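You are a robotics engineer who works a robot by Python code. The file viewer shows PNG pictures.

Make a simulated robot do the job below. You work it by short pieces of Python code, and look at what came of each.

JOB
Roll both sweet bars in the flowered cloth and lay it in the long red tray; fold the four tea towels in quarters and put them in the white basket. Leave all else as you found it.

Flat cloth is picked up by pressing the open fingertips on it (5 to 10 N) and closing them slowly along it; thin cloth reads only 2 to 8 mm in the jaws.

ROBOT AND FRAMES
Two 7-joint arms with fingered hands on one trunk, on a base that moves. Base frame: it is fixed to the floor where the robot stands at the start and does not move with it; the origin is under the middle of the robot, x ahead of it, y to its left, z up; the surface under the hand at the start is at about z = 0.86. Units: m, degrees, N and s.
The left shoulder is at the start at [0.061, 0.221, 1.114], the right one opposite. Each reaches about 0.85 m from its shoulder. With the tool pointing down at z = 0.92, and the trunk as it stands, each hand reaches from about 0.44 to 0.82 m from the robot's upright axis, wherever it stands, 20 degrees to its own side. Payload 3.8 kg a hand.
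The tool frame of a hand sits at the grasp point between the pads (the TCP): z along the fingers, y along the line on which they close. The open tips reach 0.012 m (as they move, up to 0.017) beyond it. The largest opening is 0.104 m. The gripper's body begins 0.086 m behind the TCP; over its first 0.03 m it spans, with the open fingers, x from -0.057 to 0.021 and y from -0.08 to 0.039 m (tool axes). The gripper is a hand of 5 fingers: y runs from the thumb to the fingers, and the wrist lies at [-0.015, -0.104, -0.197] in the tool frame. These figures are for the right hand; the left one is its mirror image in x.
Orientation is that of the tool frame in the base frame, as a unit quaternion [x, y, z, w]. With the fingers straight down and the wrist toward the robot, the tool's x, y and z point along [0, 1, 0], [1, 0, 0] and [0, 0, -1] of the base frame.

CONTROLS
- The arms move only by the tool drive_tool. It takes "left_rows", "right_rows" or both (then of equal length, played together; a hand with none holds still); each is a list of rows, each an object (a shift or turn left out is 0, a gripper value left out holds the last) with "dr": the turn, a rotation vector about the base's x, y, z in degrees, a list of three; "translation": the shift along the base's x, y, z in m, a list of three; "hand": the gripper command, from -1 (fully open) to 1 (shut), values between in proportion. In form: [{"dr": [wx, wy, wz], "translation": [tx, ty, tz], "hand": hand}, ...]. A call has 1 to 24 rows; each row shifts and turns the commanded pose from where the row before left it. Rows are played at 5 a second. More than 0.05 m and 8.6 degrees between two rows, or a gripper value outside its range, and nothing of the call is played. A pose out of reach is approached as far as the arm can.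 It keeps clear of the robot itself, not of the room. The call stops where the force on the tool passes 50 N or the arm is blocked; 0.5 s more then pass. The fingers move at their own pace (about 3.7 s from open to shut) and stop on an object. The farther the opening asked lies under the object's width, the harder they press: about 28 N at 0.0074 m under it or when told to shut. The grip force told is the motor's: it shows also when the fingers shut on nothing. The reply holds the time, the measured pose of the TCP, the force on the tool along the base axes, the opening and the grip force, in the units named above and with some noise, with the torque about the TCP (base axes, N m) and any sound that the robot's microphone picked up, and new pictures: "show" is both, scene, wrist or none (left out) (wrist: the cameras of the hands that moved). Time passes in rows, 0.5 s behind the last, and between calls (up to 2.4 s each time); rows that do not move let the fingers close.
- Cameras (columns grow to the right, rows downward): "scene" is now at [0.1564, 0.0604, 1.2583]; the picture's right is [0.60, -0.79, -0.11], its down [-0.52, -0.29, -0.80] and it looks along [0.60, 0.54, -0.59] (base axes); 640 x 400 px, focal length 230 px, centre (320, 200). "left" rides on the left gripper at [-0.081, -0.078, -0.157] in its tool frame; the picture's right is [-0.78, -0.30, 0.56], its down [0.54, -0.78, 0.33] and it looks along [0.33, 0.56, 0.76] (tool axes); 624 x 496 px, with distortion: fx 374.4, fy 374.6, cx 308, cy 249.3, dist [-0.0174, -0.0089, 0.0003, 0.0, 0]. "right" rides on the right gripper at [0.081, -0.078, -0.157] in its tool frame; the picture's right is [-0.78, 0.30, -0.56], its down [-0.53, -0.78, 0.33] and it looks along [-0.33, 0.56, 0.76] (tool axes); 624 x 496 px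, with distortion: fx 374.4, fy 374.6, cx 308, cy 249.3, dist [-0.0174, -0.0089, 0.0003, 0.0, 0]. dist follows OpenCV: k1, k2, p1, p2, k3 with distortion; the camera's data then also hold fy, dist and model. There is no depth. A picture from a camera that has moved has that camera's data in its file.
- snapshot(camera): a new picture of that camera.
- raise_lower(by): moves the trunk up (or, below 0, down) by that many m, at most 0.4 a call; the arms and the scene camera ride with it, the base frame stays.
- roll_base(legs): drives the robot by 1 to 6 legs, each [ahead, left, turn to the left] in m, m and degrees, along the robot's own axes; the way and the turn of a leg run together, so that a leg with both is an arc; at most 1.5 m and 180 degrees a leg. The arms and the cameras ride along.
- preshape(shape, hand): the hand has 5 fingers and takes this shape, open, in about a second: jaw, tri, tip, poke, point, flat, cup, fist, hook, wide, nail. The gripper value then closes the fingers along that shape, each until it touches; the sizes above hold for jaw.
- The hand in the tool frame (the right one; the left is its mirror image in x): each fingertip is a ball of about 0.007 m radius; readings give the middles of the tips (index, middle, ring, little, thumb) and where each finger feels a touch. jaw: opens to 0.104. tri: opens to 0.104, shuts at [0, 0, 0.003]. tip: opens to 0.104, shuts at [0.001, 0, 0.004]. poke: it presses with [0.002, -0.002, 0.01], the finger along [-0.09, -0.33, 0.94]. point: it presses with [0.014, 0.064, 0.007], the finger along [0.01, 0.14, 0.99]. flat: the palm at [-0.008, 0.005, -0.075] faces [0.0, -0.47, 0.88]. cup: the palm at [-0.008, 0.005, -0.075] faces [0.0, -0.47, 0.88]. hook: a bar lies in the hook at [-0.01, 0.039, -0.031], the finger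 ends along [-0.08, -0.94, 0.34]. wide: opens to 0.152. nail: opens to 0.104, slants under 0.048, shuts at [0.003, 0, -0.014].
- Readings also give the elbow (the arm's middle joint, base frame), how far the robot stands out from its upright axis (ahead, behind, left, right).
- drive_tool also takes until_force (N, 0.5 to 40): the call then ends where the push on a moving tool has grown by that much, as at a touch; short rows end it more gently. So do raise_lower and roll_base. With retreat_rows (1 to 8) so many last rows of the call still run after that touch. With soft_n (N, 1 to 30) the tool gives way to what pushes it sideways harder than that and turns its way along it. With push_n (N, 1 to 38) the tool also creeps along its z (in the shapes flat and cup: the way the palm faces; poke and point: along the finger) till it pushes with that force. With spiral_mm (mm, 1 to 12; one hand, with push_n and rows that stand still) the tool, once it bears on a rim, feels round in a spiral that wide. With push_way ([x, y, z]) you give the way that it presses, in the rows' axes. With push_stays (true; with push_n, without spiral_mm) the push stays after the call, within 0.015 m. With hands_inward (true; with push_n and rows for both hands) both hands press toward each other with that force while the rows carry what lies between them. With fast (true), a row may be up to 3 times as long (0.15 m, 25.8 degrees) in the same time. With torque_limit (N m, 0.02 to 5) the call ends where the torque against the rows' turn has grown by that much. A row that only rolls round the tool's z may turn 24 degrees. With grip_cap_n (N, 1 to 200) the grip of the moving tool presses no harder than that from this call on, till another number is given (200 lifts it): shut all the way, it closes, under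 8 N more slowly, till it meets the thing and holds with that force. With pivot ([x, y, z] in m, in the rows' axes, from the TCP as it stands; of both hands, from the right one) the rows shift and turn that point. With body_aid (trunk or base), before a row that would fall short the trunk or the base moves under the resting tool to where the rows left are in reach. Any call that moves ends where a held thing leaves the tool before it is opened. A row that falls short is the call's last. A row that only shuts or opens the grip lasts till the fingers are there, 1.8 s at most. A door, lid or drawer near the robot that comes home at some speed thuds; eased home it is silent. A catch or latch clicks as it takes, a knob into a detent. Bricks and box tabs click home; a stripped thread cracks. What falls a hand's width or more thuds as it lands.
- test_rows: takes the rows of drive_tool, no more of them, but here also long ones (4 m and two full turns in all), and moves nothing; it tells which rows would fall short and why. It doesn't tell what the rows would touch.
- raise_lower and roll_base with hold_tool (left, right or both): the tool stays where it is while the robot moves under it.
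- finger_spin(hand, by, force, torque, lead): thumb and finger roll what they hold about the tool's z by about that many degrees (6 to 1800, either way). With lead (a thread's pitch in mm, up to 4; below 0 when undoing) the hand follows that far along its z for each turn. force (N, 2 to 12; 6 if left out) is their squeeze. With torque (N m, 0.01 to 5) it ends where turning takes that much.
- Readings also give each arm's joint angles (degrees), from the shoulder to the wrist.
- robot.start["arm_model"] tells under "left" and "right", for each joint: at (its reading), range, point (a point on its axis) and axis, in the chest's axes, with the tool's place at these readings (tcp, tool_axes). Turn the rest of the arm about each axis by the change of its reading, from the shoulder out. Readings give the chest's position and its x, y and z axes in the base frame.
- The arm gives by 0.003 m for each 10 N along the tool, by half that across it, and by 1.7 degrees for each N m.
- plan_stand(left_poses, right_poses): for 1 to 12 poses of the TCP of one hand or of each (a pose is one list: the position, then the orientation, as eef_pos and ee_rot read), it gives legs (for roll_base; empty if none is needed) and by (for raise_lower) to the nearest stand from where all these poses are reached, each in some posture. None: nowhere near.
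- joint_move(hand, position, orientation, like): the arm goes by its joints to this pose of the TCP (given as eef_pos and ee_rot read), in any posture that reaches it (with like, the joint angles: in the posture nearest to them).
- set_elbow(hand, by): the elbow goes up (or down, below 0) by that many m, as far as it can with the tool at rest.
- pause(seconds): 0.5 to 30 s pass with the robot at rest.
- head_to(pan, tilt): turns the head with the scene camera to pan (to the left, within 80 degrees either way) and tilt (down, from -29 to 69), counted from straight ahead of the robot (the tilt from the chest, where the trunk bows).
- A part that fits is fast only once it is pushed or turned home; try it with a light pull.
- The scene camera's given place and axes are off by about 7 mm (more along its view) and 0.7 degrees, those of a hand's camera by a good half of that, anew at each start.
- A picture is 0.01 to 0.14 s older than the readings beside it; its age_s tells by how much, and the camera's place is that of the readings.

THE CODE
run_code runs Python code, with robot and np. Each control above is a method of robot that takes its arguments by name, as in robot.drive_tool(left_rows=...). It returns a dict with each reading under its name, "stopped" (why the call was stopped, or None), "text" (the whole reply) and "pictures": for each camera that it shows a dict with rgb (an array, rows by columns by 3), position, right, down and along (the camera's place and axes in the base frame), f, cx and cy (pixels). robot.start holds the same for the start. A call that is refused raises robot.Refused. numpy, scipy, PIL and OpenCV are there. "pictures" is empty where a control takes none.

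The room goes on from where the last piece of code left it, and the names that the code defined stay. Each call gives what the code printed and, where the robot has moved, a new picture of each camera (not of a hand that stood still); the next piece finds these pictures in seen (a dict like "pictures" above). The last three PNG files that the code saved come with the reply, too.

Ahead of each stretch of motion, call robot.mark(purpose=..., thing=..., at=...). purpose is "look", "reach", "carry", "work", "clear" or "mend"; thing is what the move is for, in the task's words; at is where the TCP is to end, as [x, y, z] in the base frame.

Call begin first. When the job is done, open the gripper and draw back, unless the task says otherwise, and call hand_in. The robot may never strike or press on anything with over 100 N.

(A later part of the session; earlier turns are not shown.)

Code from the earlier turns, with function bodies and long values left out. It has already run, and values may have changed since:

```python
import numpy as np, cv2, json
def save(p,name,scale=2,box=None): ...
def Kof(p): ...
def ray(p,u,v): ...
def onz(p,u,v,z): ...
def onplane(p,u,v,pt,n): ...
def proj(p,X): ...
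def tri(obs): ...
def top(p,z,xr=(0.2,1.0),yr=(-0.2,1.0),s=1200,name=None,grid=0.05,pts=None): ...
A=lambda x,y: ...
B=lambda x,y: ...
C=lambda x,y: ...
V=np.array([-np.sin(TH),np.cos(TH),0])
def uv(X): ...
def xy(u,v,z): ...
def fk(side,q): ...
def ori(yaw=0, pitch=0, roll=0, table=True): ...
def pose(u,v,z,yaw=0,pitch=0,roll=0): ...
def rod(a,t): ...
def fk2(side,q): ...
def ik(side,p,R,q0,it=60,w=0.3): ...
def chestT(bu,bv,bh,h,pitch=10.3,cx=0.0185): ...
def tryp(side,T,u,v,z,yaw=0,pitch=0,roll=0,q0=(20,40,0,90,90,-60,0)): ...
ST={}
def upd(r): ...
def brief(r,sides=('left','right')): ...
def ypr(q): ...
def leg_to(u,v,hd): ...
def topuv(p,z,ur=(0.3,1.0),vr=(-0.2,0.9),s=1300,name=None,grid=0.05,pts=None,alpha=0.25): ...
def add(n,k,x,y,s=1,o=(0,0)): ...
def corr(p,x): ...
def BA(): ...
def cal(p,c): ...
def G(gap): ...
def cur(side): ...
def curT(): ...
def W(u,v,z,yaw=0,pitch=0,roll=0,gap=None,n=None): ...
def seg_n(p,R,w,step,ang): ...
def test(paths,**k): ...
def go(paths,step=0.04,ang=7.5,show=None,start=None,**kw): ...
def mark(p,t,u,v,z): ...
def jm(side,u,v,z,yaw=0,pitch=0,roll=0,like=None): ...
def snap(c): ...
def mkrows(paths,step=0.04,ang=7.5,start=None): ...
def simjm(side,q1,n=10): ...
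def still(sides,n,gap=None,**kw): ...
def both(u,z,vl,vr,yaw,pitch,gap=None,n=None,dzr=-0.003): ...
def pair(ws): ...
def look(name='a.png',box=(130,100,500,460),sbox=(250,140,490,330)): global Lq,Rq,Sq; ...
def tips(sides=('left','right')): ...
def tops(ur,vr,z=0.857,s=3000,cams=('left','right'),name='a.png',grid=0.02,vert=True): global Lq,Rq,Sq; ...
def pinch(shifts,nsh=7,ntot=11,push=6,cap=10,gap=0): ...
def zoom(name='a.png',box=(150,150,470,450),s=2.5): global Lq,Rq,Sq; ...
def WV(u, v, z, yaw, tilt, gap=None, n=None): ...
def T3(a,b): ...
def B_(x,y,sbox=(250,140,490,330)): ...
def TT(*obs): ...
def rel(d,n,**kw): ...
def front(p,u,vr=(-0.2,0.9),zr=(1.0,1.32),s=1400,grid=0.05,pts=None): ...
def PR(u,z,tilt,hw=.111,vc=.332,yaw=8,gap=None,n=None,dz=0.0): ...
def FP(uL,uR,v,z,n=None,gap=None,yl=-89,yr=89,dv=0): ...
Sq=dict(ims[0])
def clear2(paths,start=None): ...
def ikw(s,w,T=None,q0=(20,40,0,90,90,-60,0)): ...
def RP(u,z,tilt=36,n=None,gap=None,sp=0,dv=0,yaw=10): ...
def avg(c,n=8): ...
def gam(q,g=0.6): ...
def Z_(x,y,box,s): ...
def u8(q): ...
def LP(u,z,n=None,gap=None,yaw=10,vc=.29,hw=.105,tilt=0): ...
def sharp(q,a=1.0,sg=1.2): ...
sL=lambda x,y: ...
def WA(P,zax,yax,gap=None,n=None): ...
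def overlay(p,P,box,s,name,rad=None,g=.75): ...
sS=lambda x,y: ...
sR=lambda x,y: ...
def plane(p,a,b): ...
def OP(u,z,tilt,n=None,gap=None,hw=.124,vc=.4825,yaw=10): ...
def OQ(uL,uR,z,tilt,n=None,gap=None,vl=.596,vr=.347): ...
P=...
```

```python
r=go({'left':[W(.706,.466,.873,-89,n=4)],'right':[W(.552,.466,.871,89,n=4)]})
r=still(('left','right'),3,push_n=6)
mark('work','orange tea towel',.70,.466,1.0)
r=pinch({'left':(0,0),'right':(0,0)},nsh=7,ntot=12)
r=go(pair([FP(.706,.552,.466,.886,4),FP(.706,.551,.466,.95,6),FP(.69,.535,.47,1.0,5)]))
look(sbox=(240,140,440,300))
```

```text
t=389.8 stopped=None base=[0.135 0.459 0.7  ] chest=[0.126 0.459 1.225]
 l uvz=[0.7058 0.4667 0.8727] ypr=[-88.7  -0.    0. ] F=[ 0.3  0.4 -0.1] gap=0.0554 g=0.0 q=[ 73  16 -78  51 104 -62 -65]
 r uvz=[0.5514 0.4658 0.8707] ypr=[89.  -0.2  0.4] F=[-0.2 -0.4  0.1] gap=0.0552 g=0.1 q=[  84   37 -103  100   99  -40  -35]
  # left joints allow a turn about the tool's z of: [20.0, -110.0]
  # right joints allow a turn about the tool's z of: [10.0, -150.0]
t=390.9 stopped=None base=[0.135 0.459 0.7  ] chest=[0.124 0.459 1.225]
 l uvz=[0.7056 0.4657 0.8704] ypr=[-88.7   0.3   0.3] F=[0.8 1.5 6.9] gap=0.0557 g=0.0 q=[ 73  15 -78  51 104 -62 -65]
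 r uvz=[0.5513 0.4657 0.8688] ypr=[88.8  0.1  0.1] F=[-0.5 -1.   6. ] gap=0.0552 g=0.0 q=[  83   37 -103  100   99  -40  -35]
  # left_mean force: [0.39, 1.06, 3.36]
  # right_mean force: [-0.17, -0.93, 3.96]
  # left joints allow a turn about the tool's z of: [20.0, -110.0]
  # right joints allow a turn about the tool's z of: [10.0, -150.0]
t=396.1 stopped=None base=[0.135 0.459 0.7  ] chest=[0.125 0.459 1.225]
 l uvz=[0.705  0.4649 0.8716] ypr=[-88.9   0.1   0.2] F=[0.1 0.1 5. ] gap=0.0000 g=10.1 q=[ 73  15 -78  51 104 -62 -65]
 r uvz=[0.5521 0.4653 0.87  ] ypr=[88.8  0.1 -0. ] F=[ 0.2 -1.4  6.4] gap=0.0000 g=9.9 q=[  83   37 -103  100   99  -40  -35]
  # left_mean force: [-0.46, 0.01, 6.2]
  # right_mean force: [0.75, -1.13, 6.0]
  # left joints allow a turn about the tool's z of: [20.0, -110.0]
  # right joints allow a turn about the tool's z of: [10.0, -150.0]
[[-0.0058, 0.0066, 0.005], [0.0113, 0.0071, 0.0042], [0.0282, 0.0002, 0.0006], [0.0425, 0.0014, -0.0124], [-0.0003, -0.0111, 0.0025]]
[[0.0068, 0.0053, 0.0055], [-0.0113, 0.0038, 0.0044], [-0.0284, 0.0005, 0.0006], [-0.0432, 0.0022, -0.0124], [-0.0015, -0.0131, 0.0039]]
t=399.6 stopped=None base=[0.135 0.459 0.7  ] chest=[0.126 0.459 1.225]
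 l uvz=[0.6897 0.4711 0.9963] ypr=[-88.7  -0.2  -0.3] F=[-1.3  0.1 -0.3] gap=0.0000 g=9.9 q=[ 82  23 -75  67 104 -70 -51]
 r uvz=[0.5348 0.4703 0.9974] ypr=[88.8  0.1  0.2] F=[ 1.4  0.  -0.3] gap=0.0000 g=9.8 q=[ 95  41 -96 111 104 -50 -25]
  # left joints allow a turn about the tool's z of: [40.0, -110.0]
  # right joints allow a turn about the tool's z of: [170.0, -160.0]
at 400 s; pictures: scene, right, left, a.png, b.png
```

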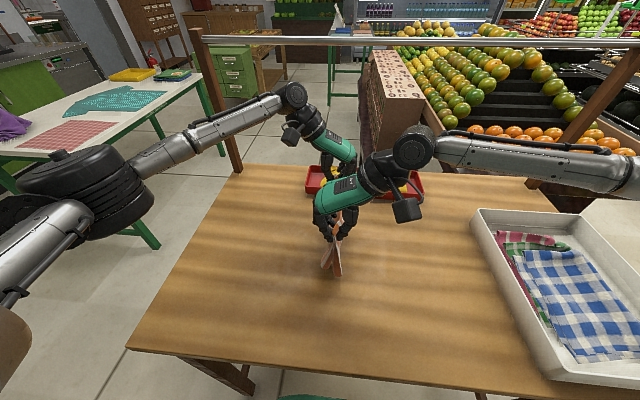

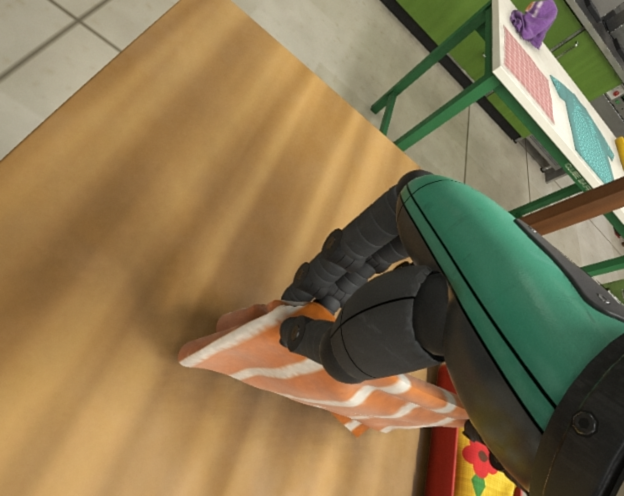

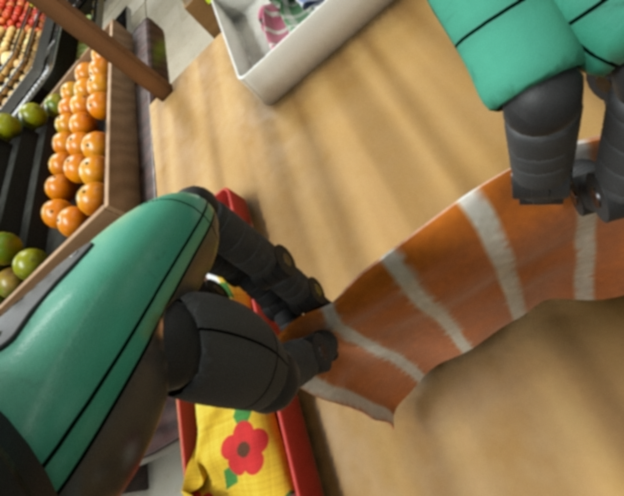

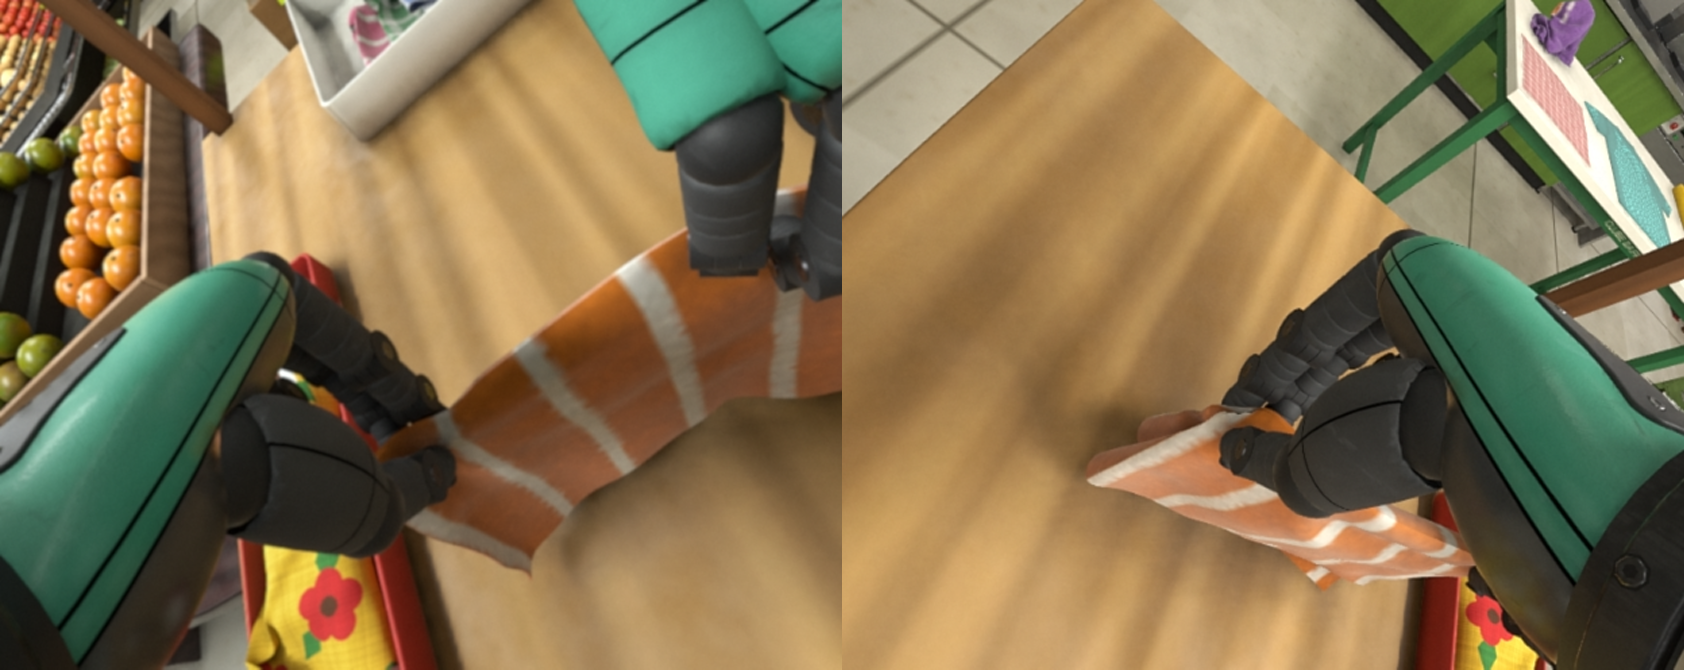

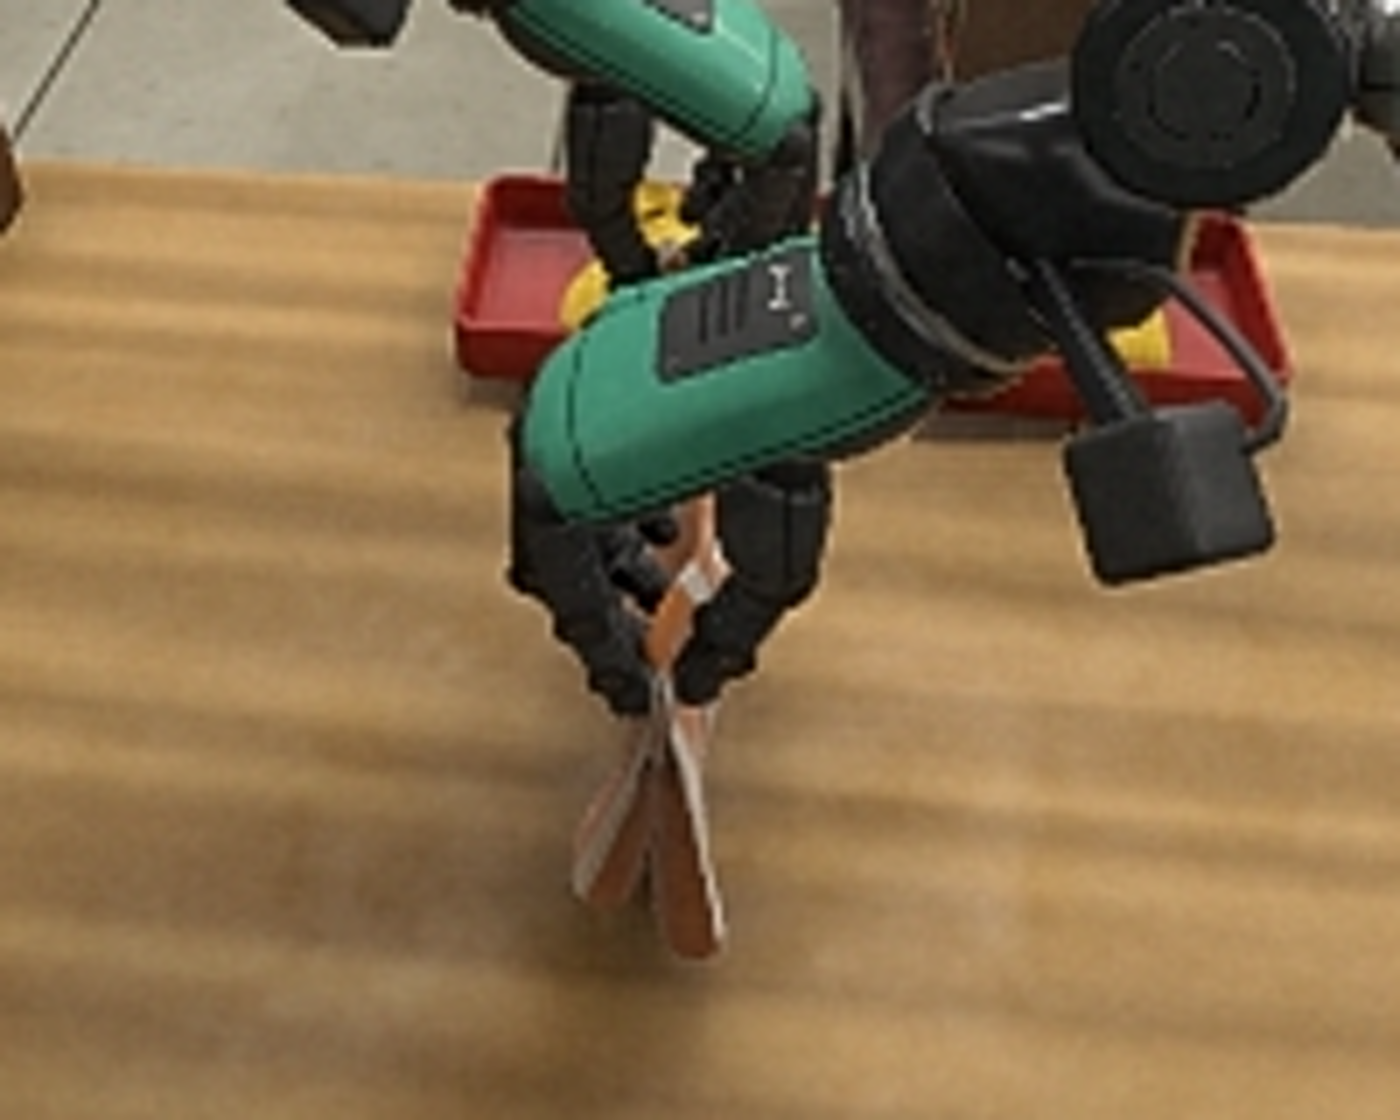

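```python
Ra=avg('right',4);La=avg('left',3)
save(gam(sharp(Ra,.5),.8),'a.png',7,(280,350,490,460))
save(gam(sharp(La),.6),'b.png',6,(260,280,480,440))
for nm,px in [('inner',(360,436)),('outer',(384,432)),('near',(180,360))]:
    for v in (.44,.455,.47): print(nm,uv(onplane(Ra,*px,xy(0,v,0),V)))
for v in (.475,.49): print('left far corner',uv(onplane(La,393,425,xy(0,v,0),V)))
```

```text
inner [0.6318 0.44   0.9392]
inner [0.6857 0.455  0.8748]
inner [0.7395 0.47   0.8104]
outer [0.6204 0.44   0.9736]
outer [0.6708 0.455  0.9195]
outer [0.7213 0.47   0.8654]
near [0.5033 0.44   0.9153]
near [0.5188 0.455  0.8438]
near [0.5343 0.47   0.7723]
left far corner [0.841  0.475  0.5432]
left far corner [0.7907 0.49   0.6749]
at 401 s; pictures: a.png, b.png
```

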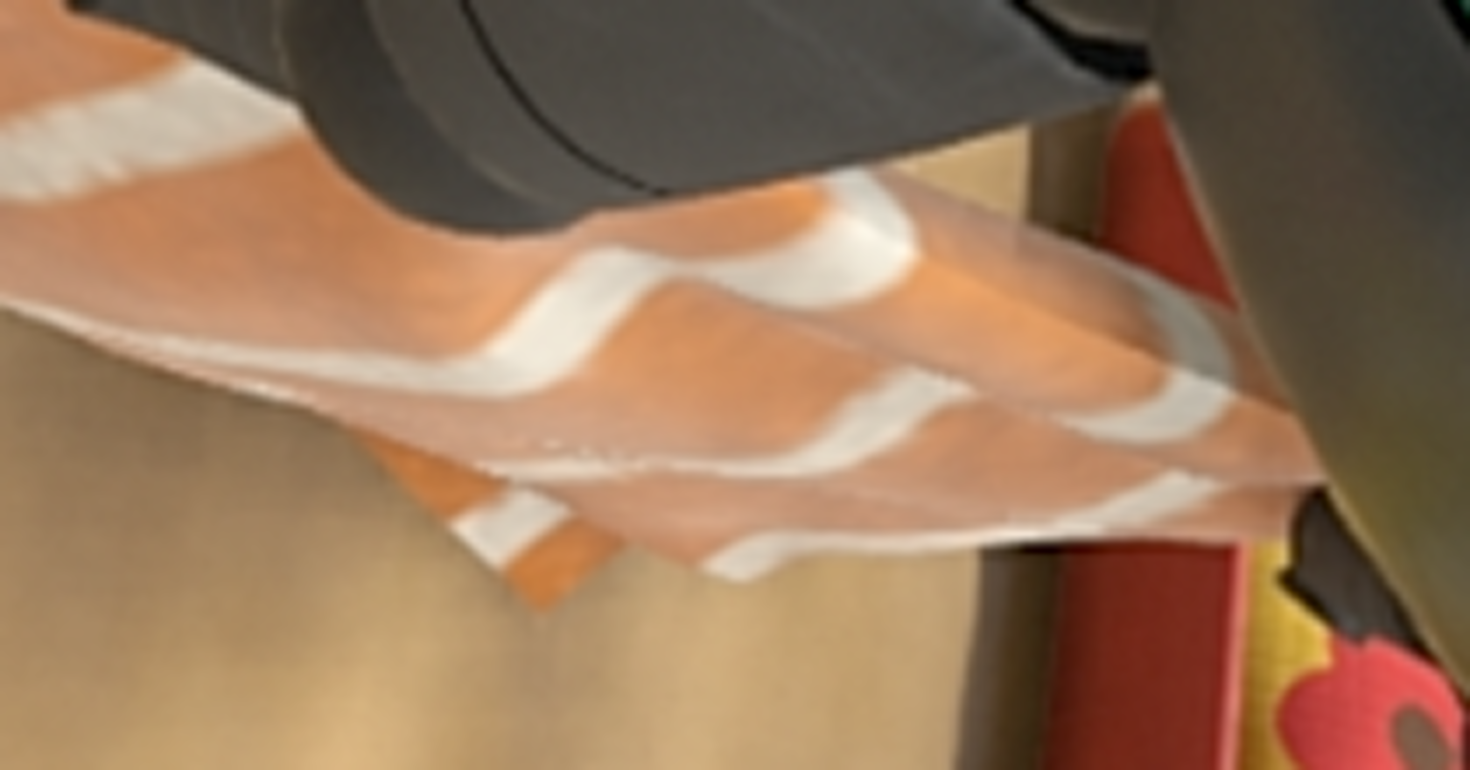

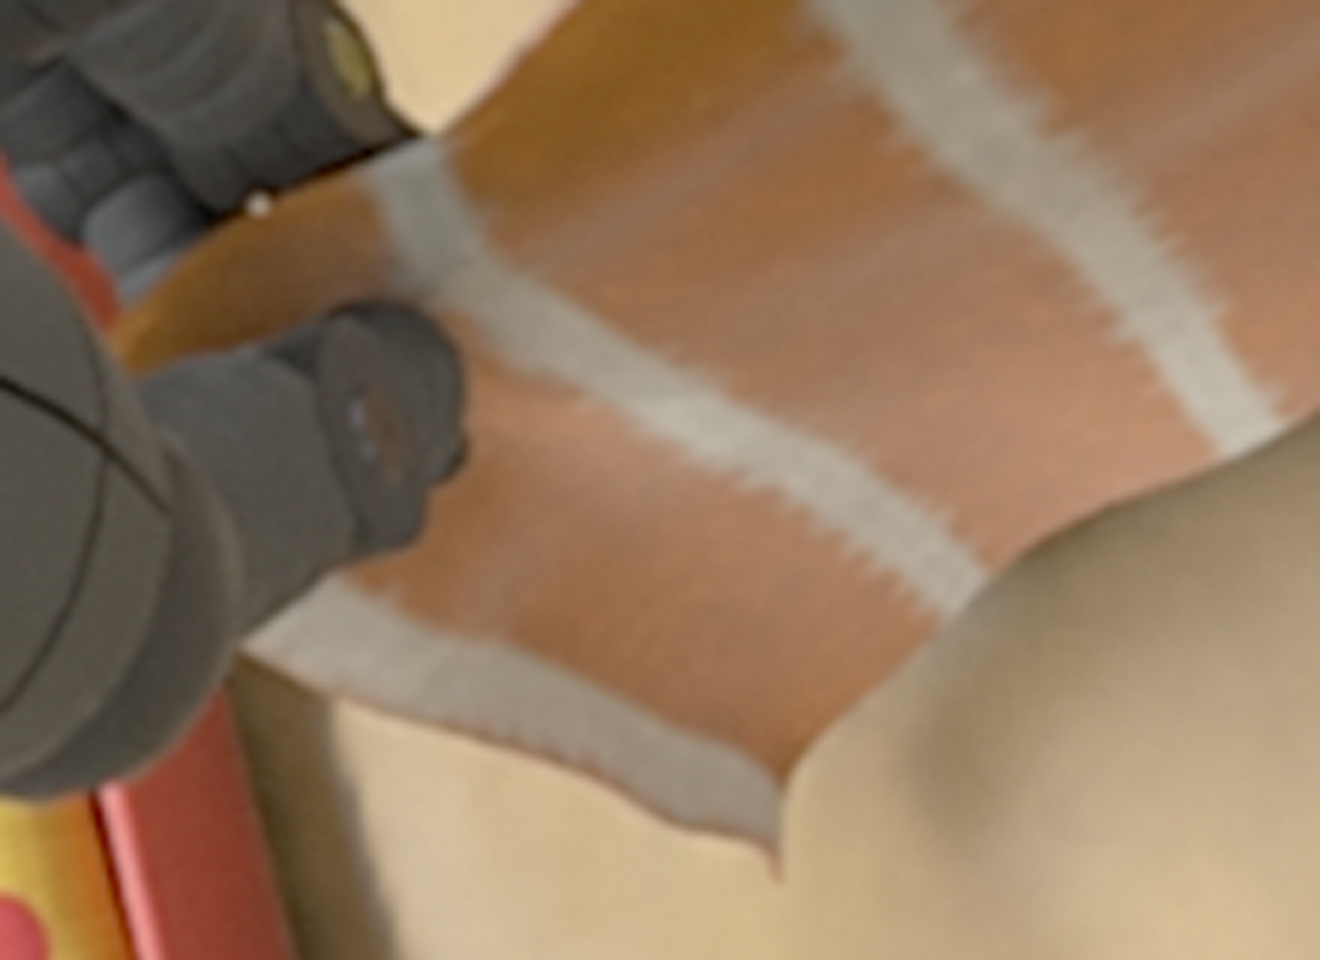

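```python
zz=lambda x,y:Z_(x,y,(280,350),7)
for z in (0.858,0.88):
    Pn={k:uv(onz(Ra,*zz(*p),z)) for k,p in dict(c=(542,612),side=(345,430),hem=(627,545),s0=(503,570),s1=(452,527)).items()}
    a=Pn['side']-Pn['c'];b=Pn['hem']-Pn['c']
    print(z,Pn['c'],np.round(a,4),np.round(b,4),'angle',np.degrees(np.arccos(a@b/np.linalg.norm(a)/np.linalg.norm(b))),np.linalg.norm(Pn['s0']-Pn['c']),np.linalg.norm(Pn['s1']-Pn['s0']))
print(ST['left_fingertips'],ST['right_fingertips'])
Sa=avg('scene',6); save(gam(sharp(Sa,.5),.6),'a.png',14,(305,215,365,290))
```

```text
0.858 [0.6965 0.457  0.858 ] [-0.0378  0.01    0.    ] [0.0121 0.0127 0.    ] angle 118.79199752188151 0.00828385283004201 0.009947127249651463
0.88 [0.6783 0.452  0.88  ] [-0.035   0.0093  0.    ] [0.0112 0.0118 0.    ] angle 118.79199752188147 0.007670168063608893 0.00921022371115007
[[-0.0057, 0.0061, 0.0051], [0.011, 0.0047, 0.0039], [0.0284, -0.0007, 0.0011], [0.0425, 0.0014, -0.0124], [-0.001, -0.0087, 0.0019]] [[0.0068, 0.0053, 0.0055], [-0.0113, 0.0038, 0.0044], [-0.0284, 0.0012, 0.0], [-0.0432, 0.0022, -0.0124], [0.0005, -0.0107, 0.0034]]
at 401 s; pictures: a.png
```

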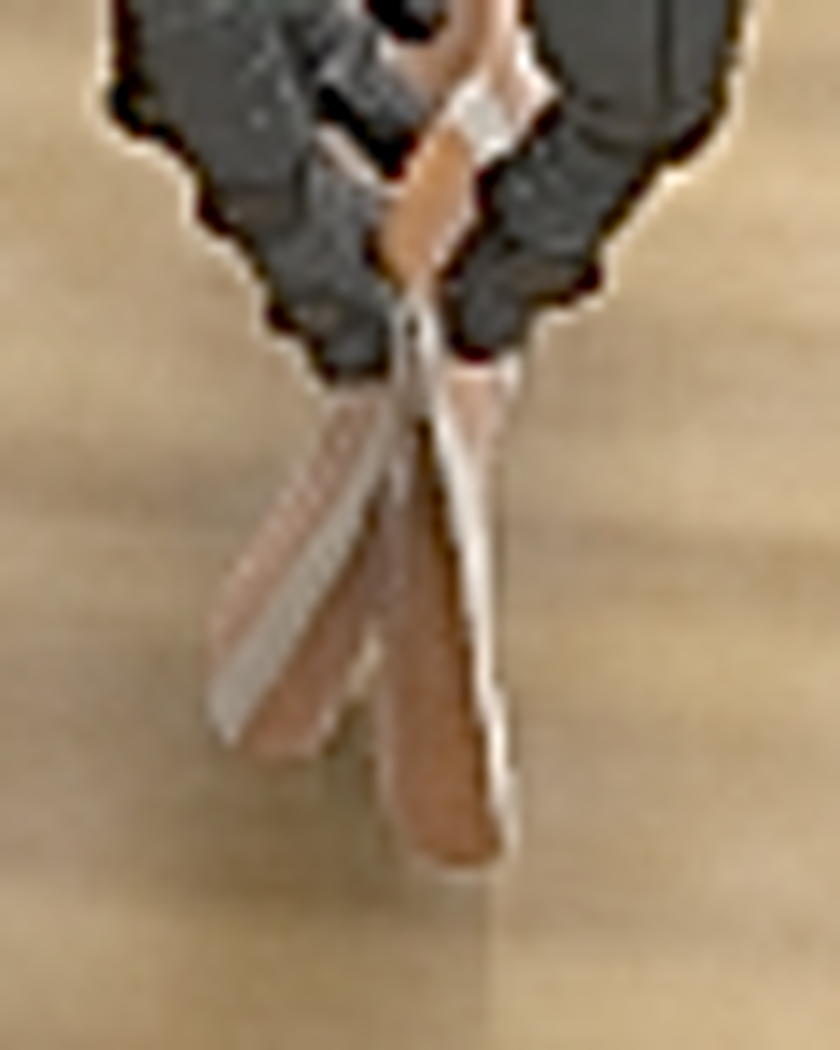

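```python
import inspect
print(cur('left'),cur('right'))
```

```text
(array([0.5809, 0.6002, 0.9963]), Rotation.from_matrix(array([[ 0.9749,  0.2225, -0.0062],
                            [ 0.2225, -0.9749,  0.0013],
                            [-0.0057, -0.0027, -1.    ]]))) (array([0.4293, 0.5682, 0.9974]), Rotation.from_matrix(array([[-0.9834, -0.1812, -0.0042],
                            [-0.1812,  0.9834,  0.0016],
                            [ 0.0038,  0.0024, -1.    ]])))
at 401 s; pictures: none, as the robot has not moved
```

```python
look(sbox=(200,120,460,330))
save(Sq,'c.png',2)
print(ST['robot x, y, heading'],ST['left_finger_gap'],ST['right_finger_gap'])
```

```text
[0.0395, 0.4769, 12.3] 0.0 0.0
at 401 s; pictures: a.png, b.png, c.png
```

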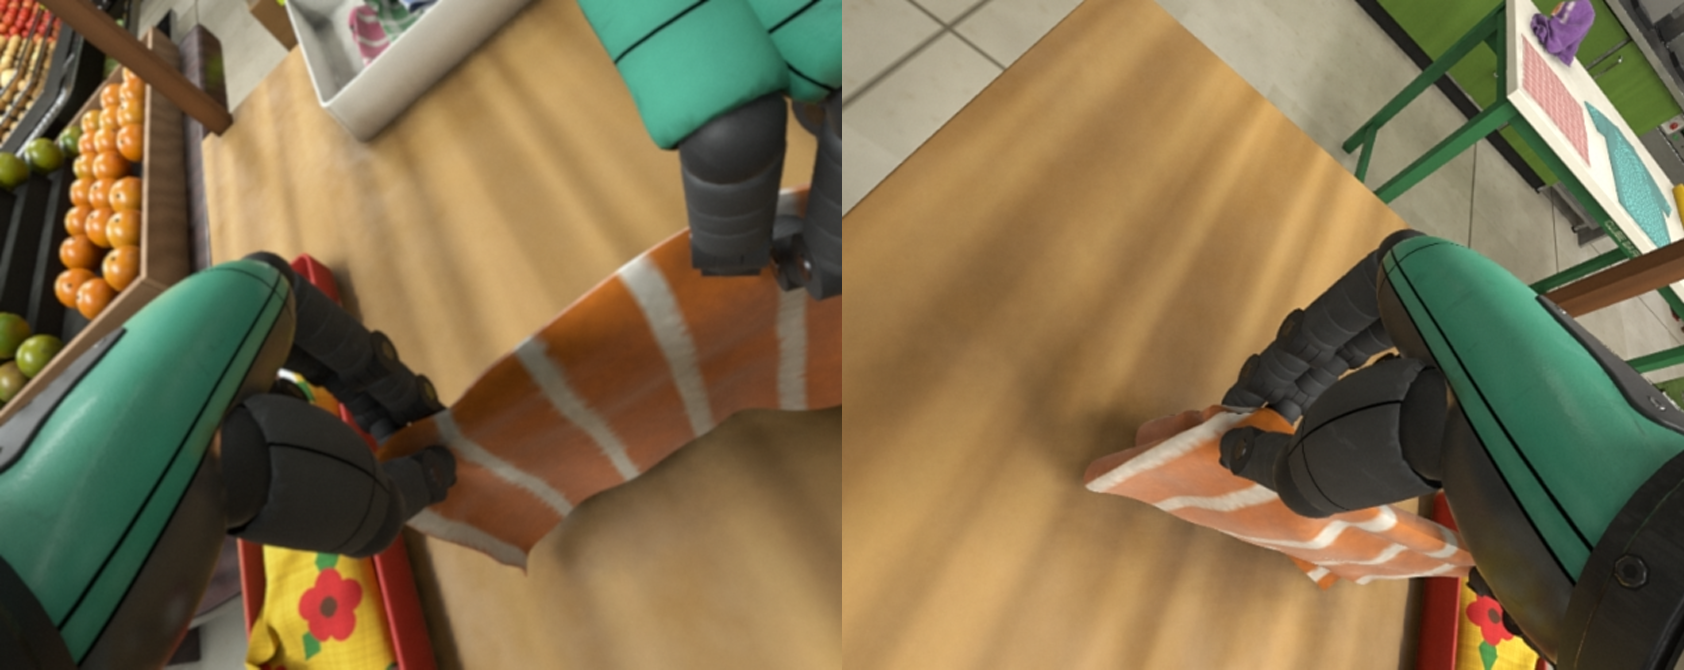

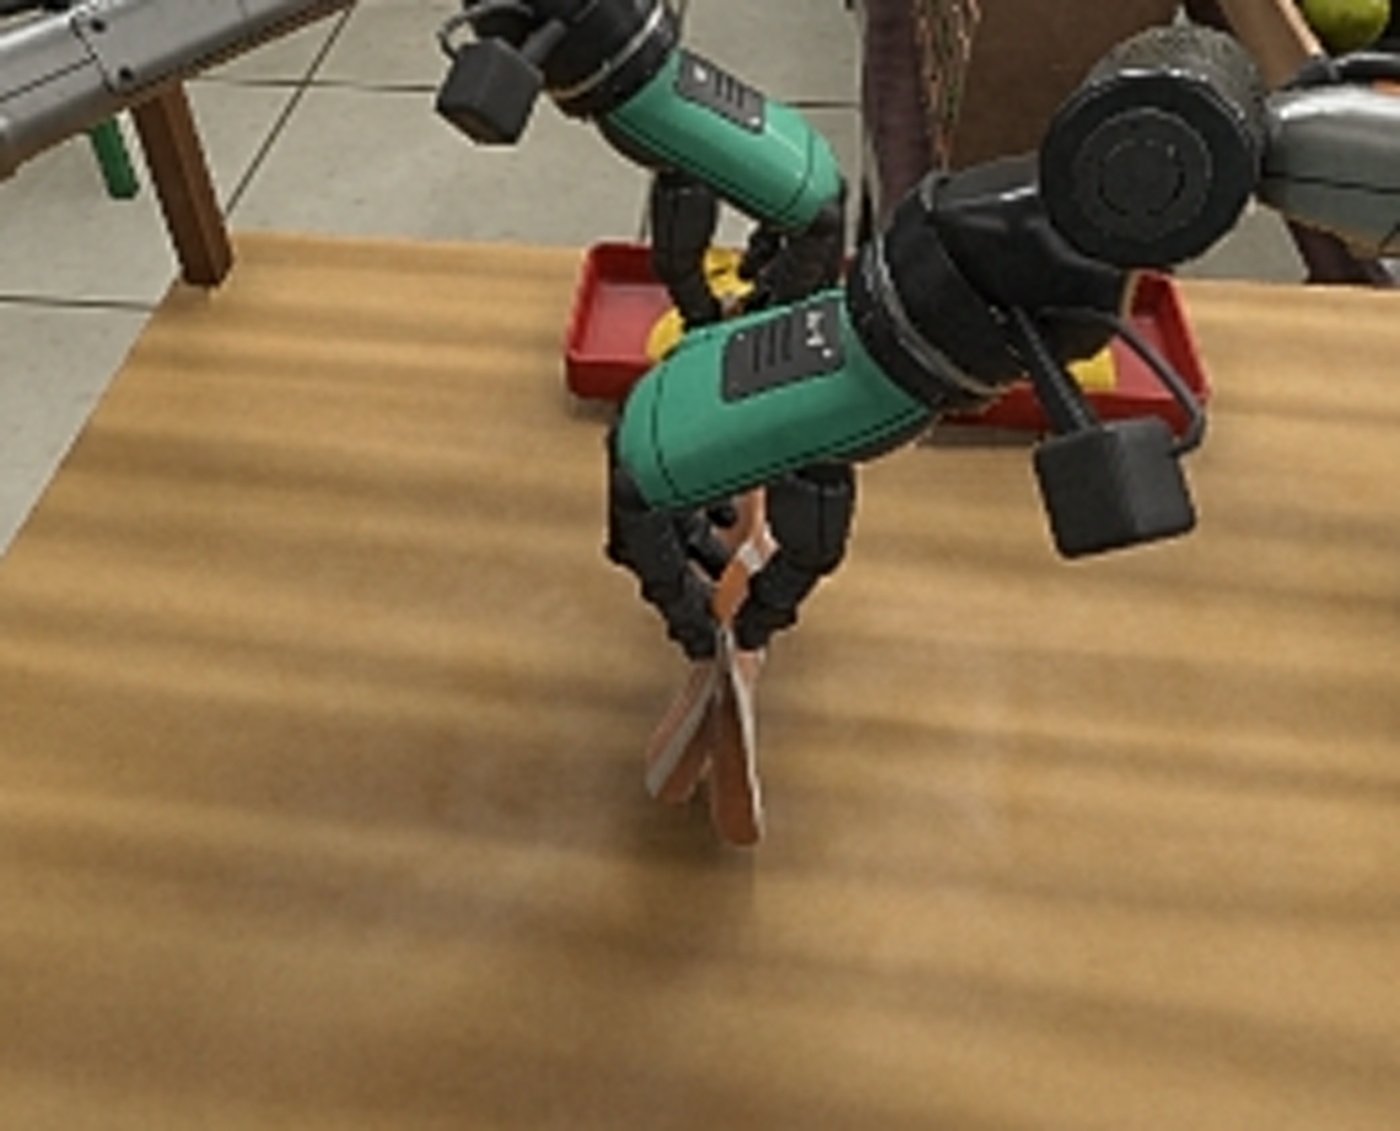

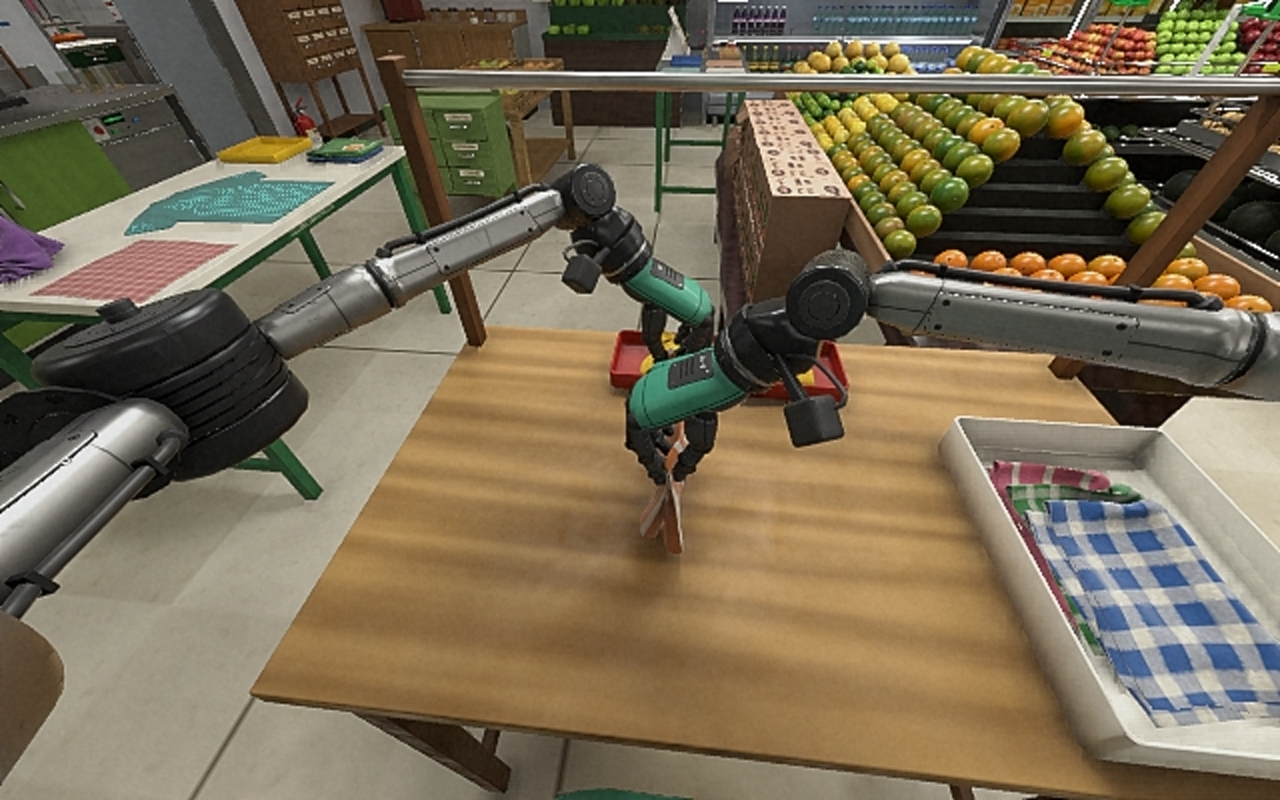

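```python
P=pair([FP(0.650,0.495,0.505,1.015,n=5)])
test(P)
mark('carry','orange tea towel',0.455,-0.068,0.925)
go(P)
look(sbox=(200,120,460,330))
```

```text
5 rows: every row is in reach
left fingertips at the last pose, as now bent (base frame): [[0.532, 0.618, 1.01], [0.548, 0.623, 1.011], [0.563, 0.633, 1.014], [0.579, 0.634, 1.027], [0.533, 0.634, 1.012]]
right fingertips at the last pose, as now bent (base frame): [[0.376, 0.598, 1.009], [0.393, 0.6, 1.01], [0.41, 0.6, 1.014], [0.425, 0.604, 1.026], [0.385, 0.583, 1.01]]
t=402.2 stopped=None base=[0.135 0.459 0.6  ] chest=[0.125 0.46  1.226]
 l uvz=[0.6502 0.5055 1.0152] ypr=[-89.1   0.    0.2] F=[-1.8  0.2 -0.4] gap=0.0000 g=10.3 q=[ 81  34 -74  83 104 -71 -46]
 r uvz=[0.4946 0.5052 1.0147] ypr=[89.  -0.4  0.2] F=[ 1.9 -0.4 -0.1] gap=0.0000 g=10.0 q=[ 99  37 -97 116 100 -49 -13]
  # left joints allow a turn about the tool's z of: [80.0, -110.0]
  # right joints allow a turn about the tool's z of: [170.0, -170.0]
at 403 s; pictures: scene, right, left, a.png, b.png
```

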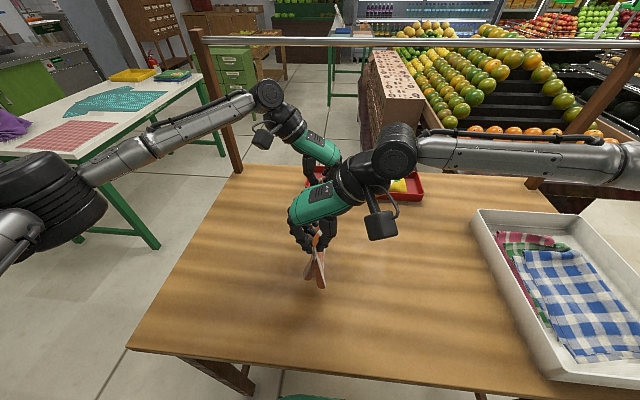

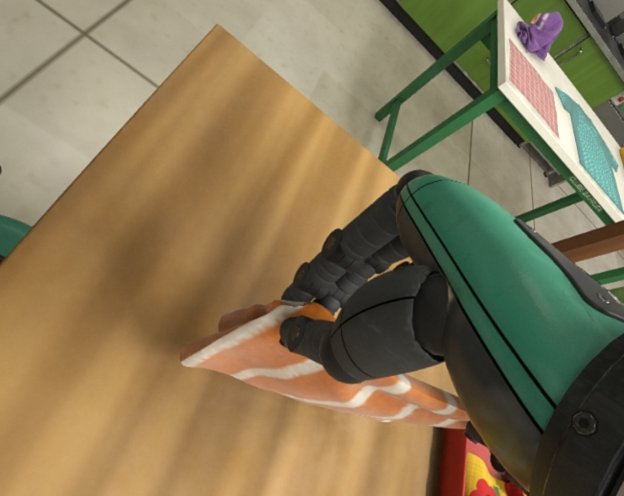

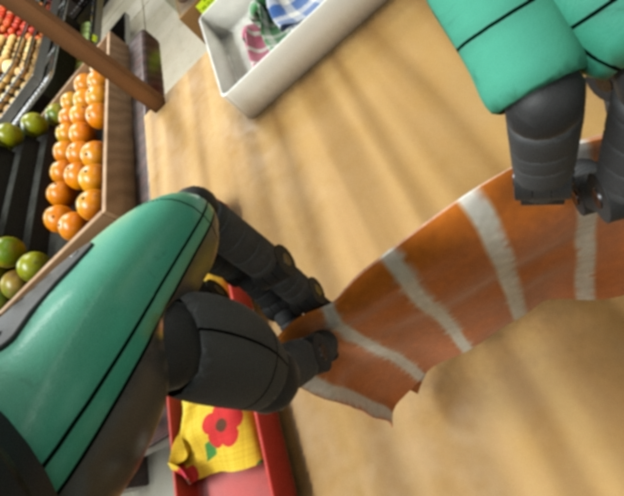

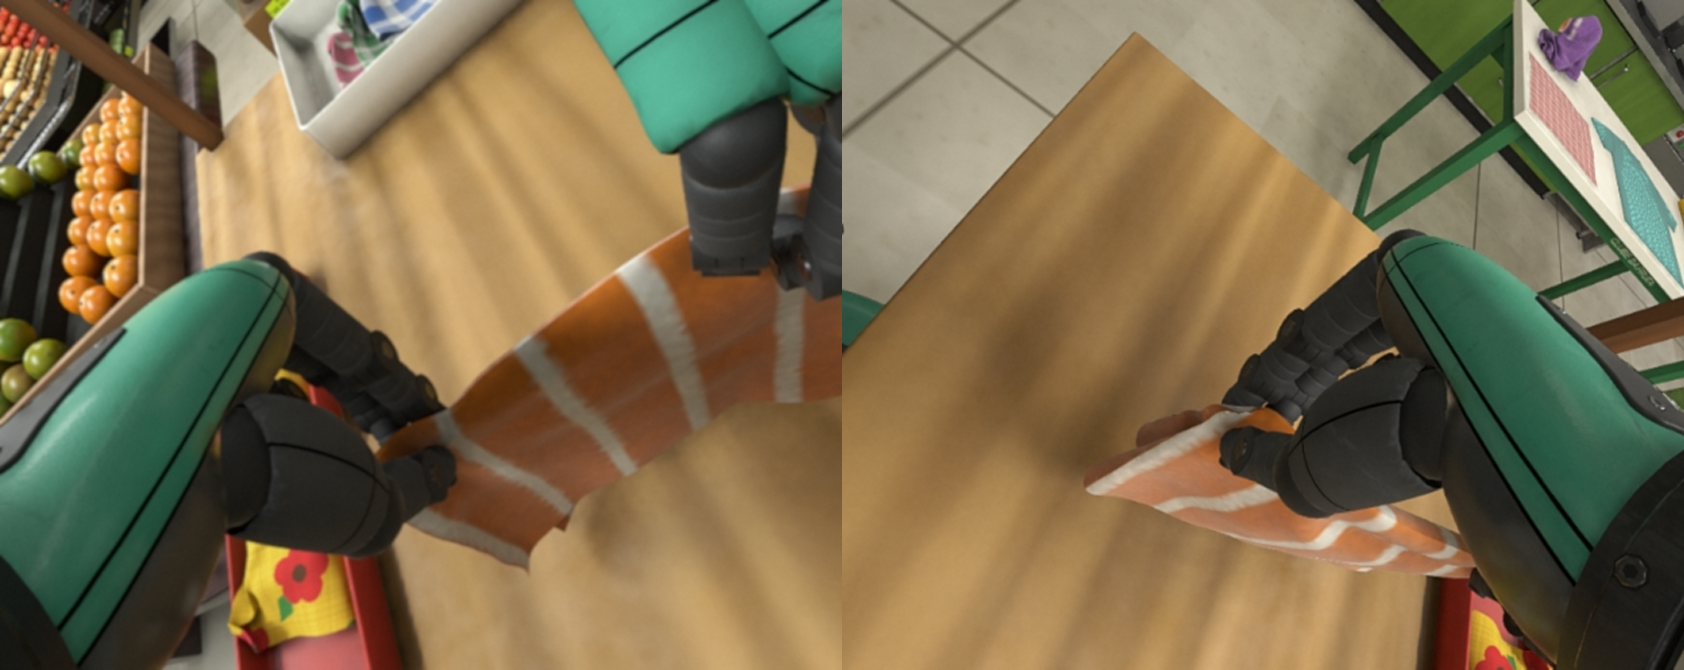

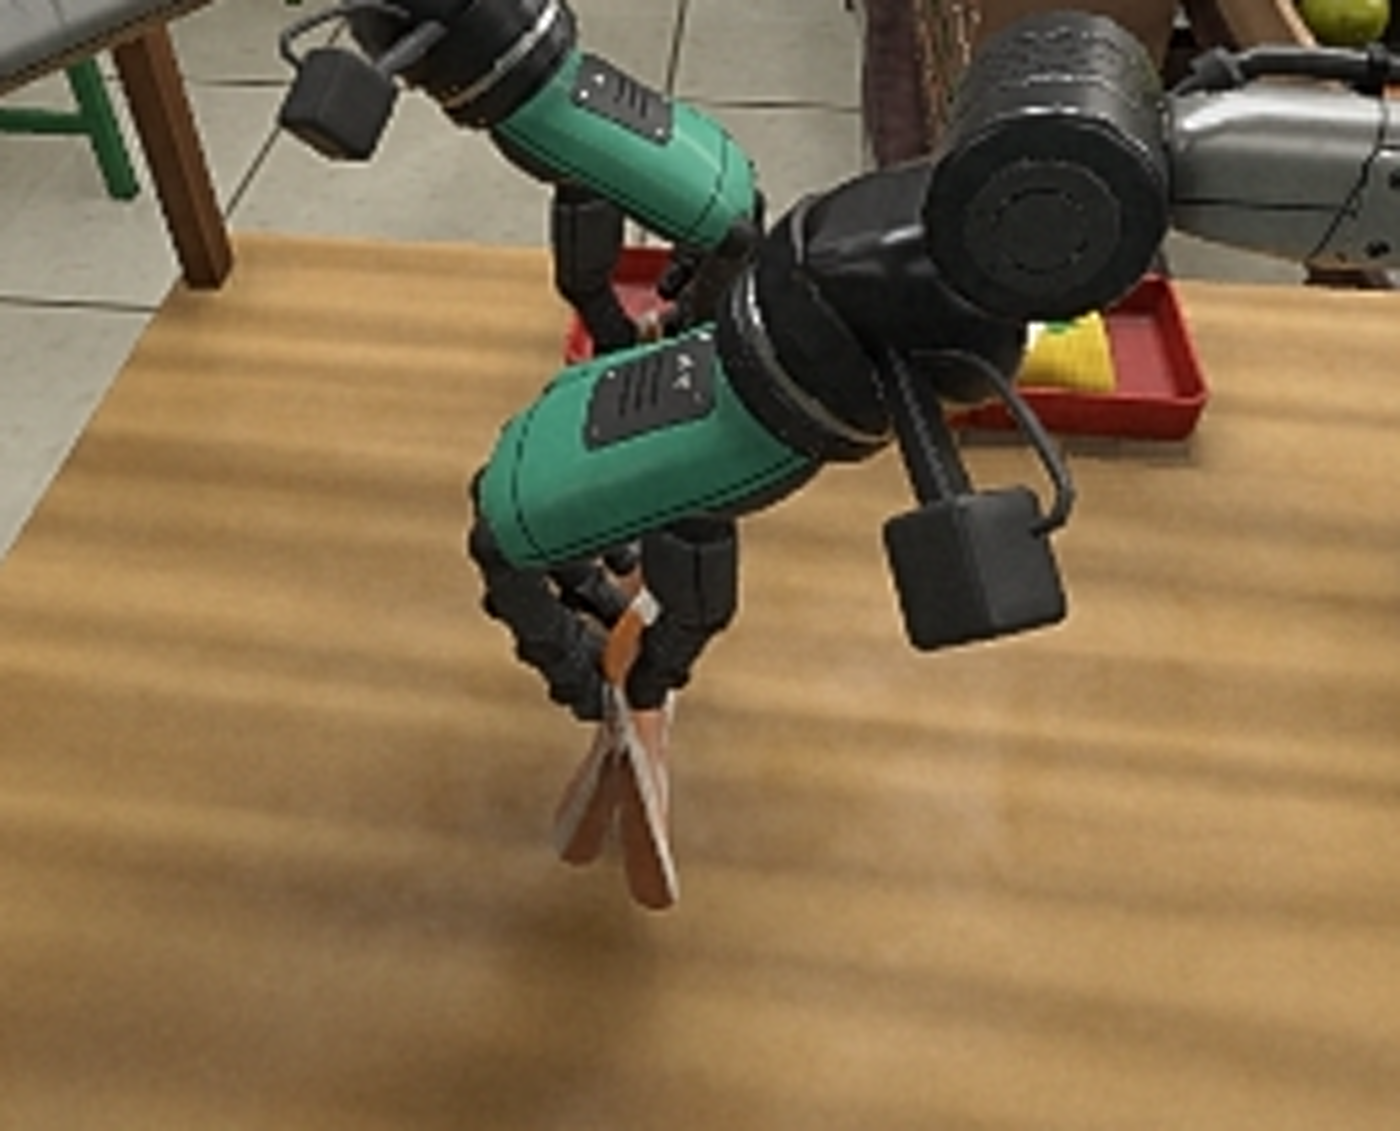

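```python
La=avg('left',8); Ra=avg('right',8); Sa=avg('scene',10)
save(u8(La['rgb']),'a.png',5,(280,270,520,450))
save(u8(Ra['rgb']),'b.png',5,(260,330,500,470))
save(u8(Sa['rgb']),'c.png',12,(285,215,345,300))
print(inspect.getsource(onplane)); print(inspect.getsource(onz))
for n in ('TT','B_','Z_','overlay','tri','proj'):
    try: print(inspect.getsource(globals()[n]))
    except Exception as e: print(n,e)
```

```text
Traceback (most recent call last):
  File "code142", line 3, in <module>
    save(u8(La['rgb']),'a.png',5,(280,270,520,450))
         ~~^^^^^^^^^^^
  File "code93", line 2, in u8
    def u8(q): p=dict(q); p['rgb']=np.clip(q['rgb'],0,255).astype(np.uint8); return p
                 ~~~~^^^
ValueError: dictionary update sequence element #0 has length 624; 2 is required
at 403 s; pictures: none, as the robot has not moved
```

```python
save(u8(La),'a.png',5,(280,270,520,450))
save(u8(Ra),'b.png',5,(260,330,500,470))
save(u8(Sa),'c.png',12,(285,215,345,300))
```

```text
at 403 s; pictures: a.png, b.png, c.png
```

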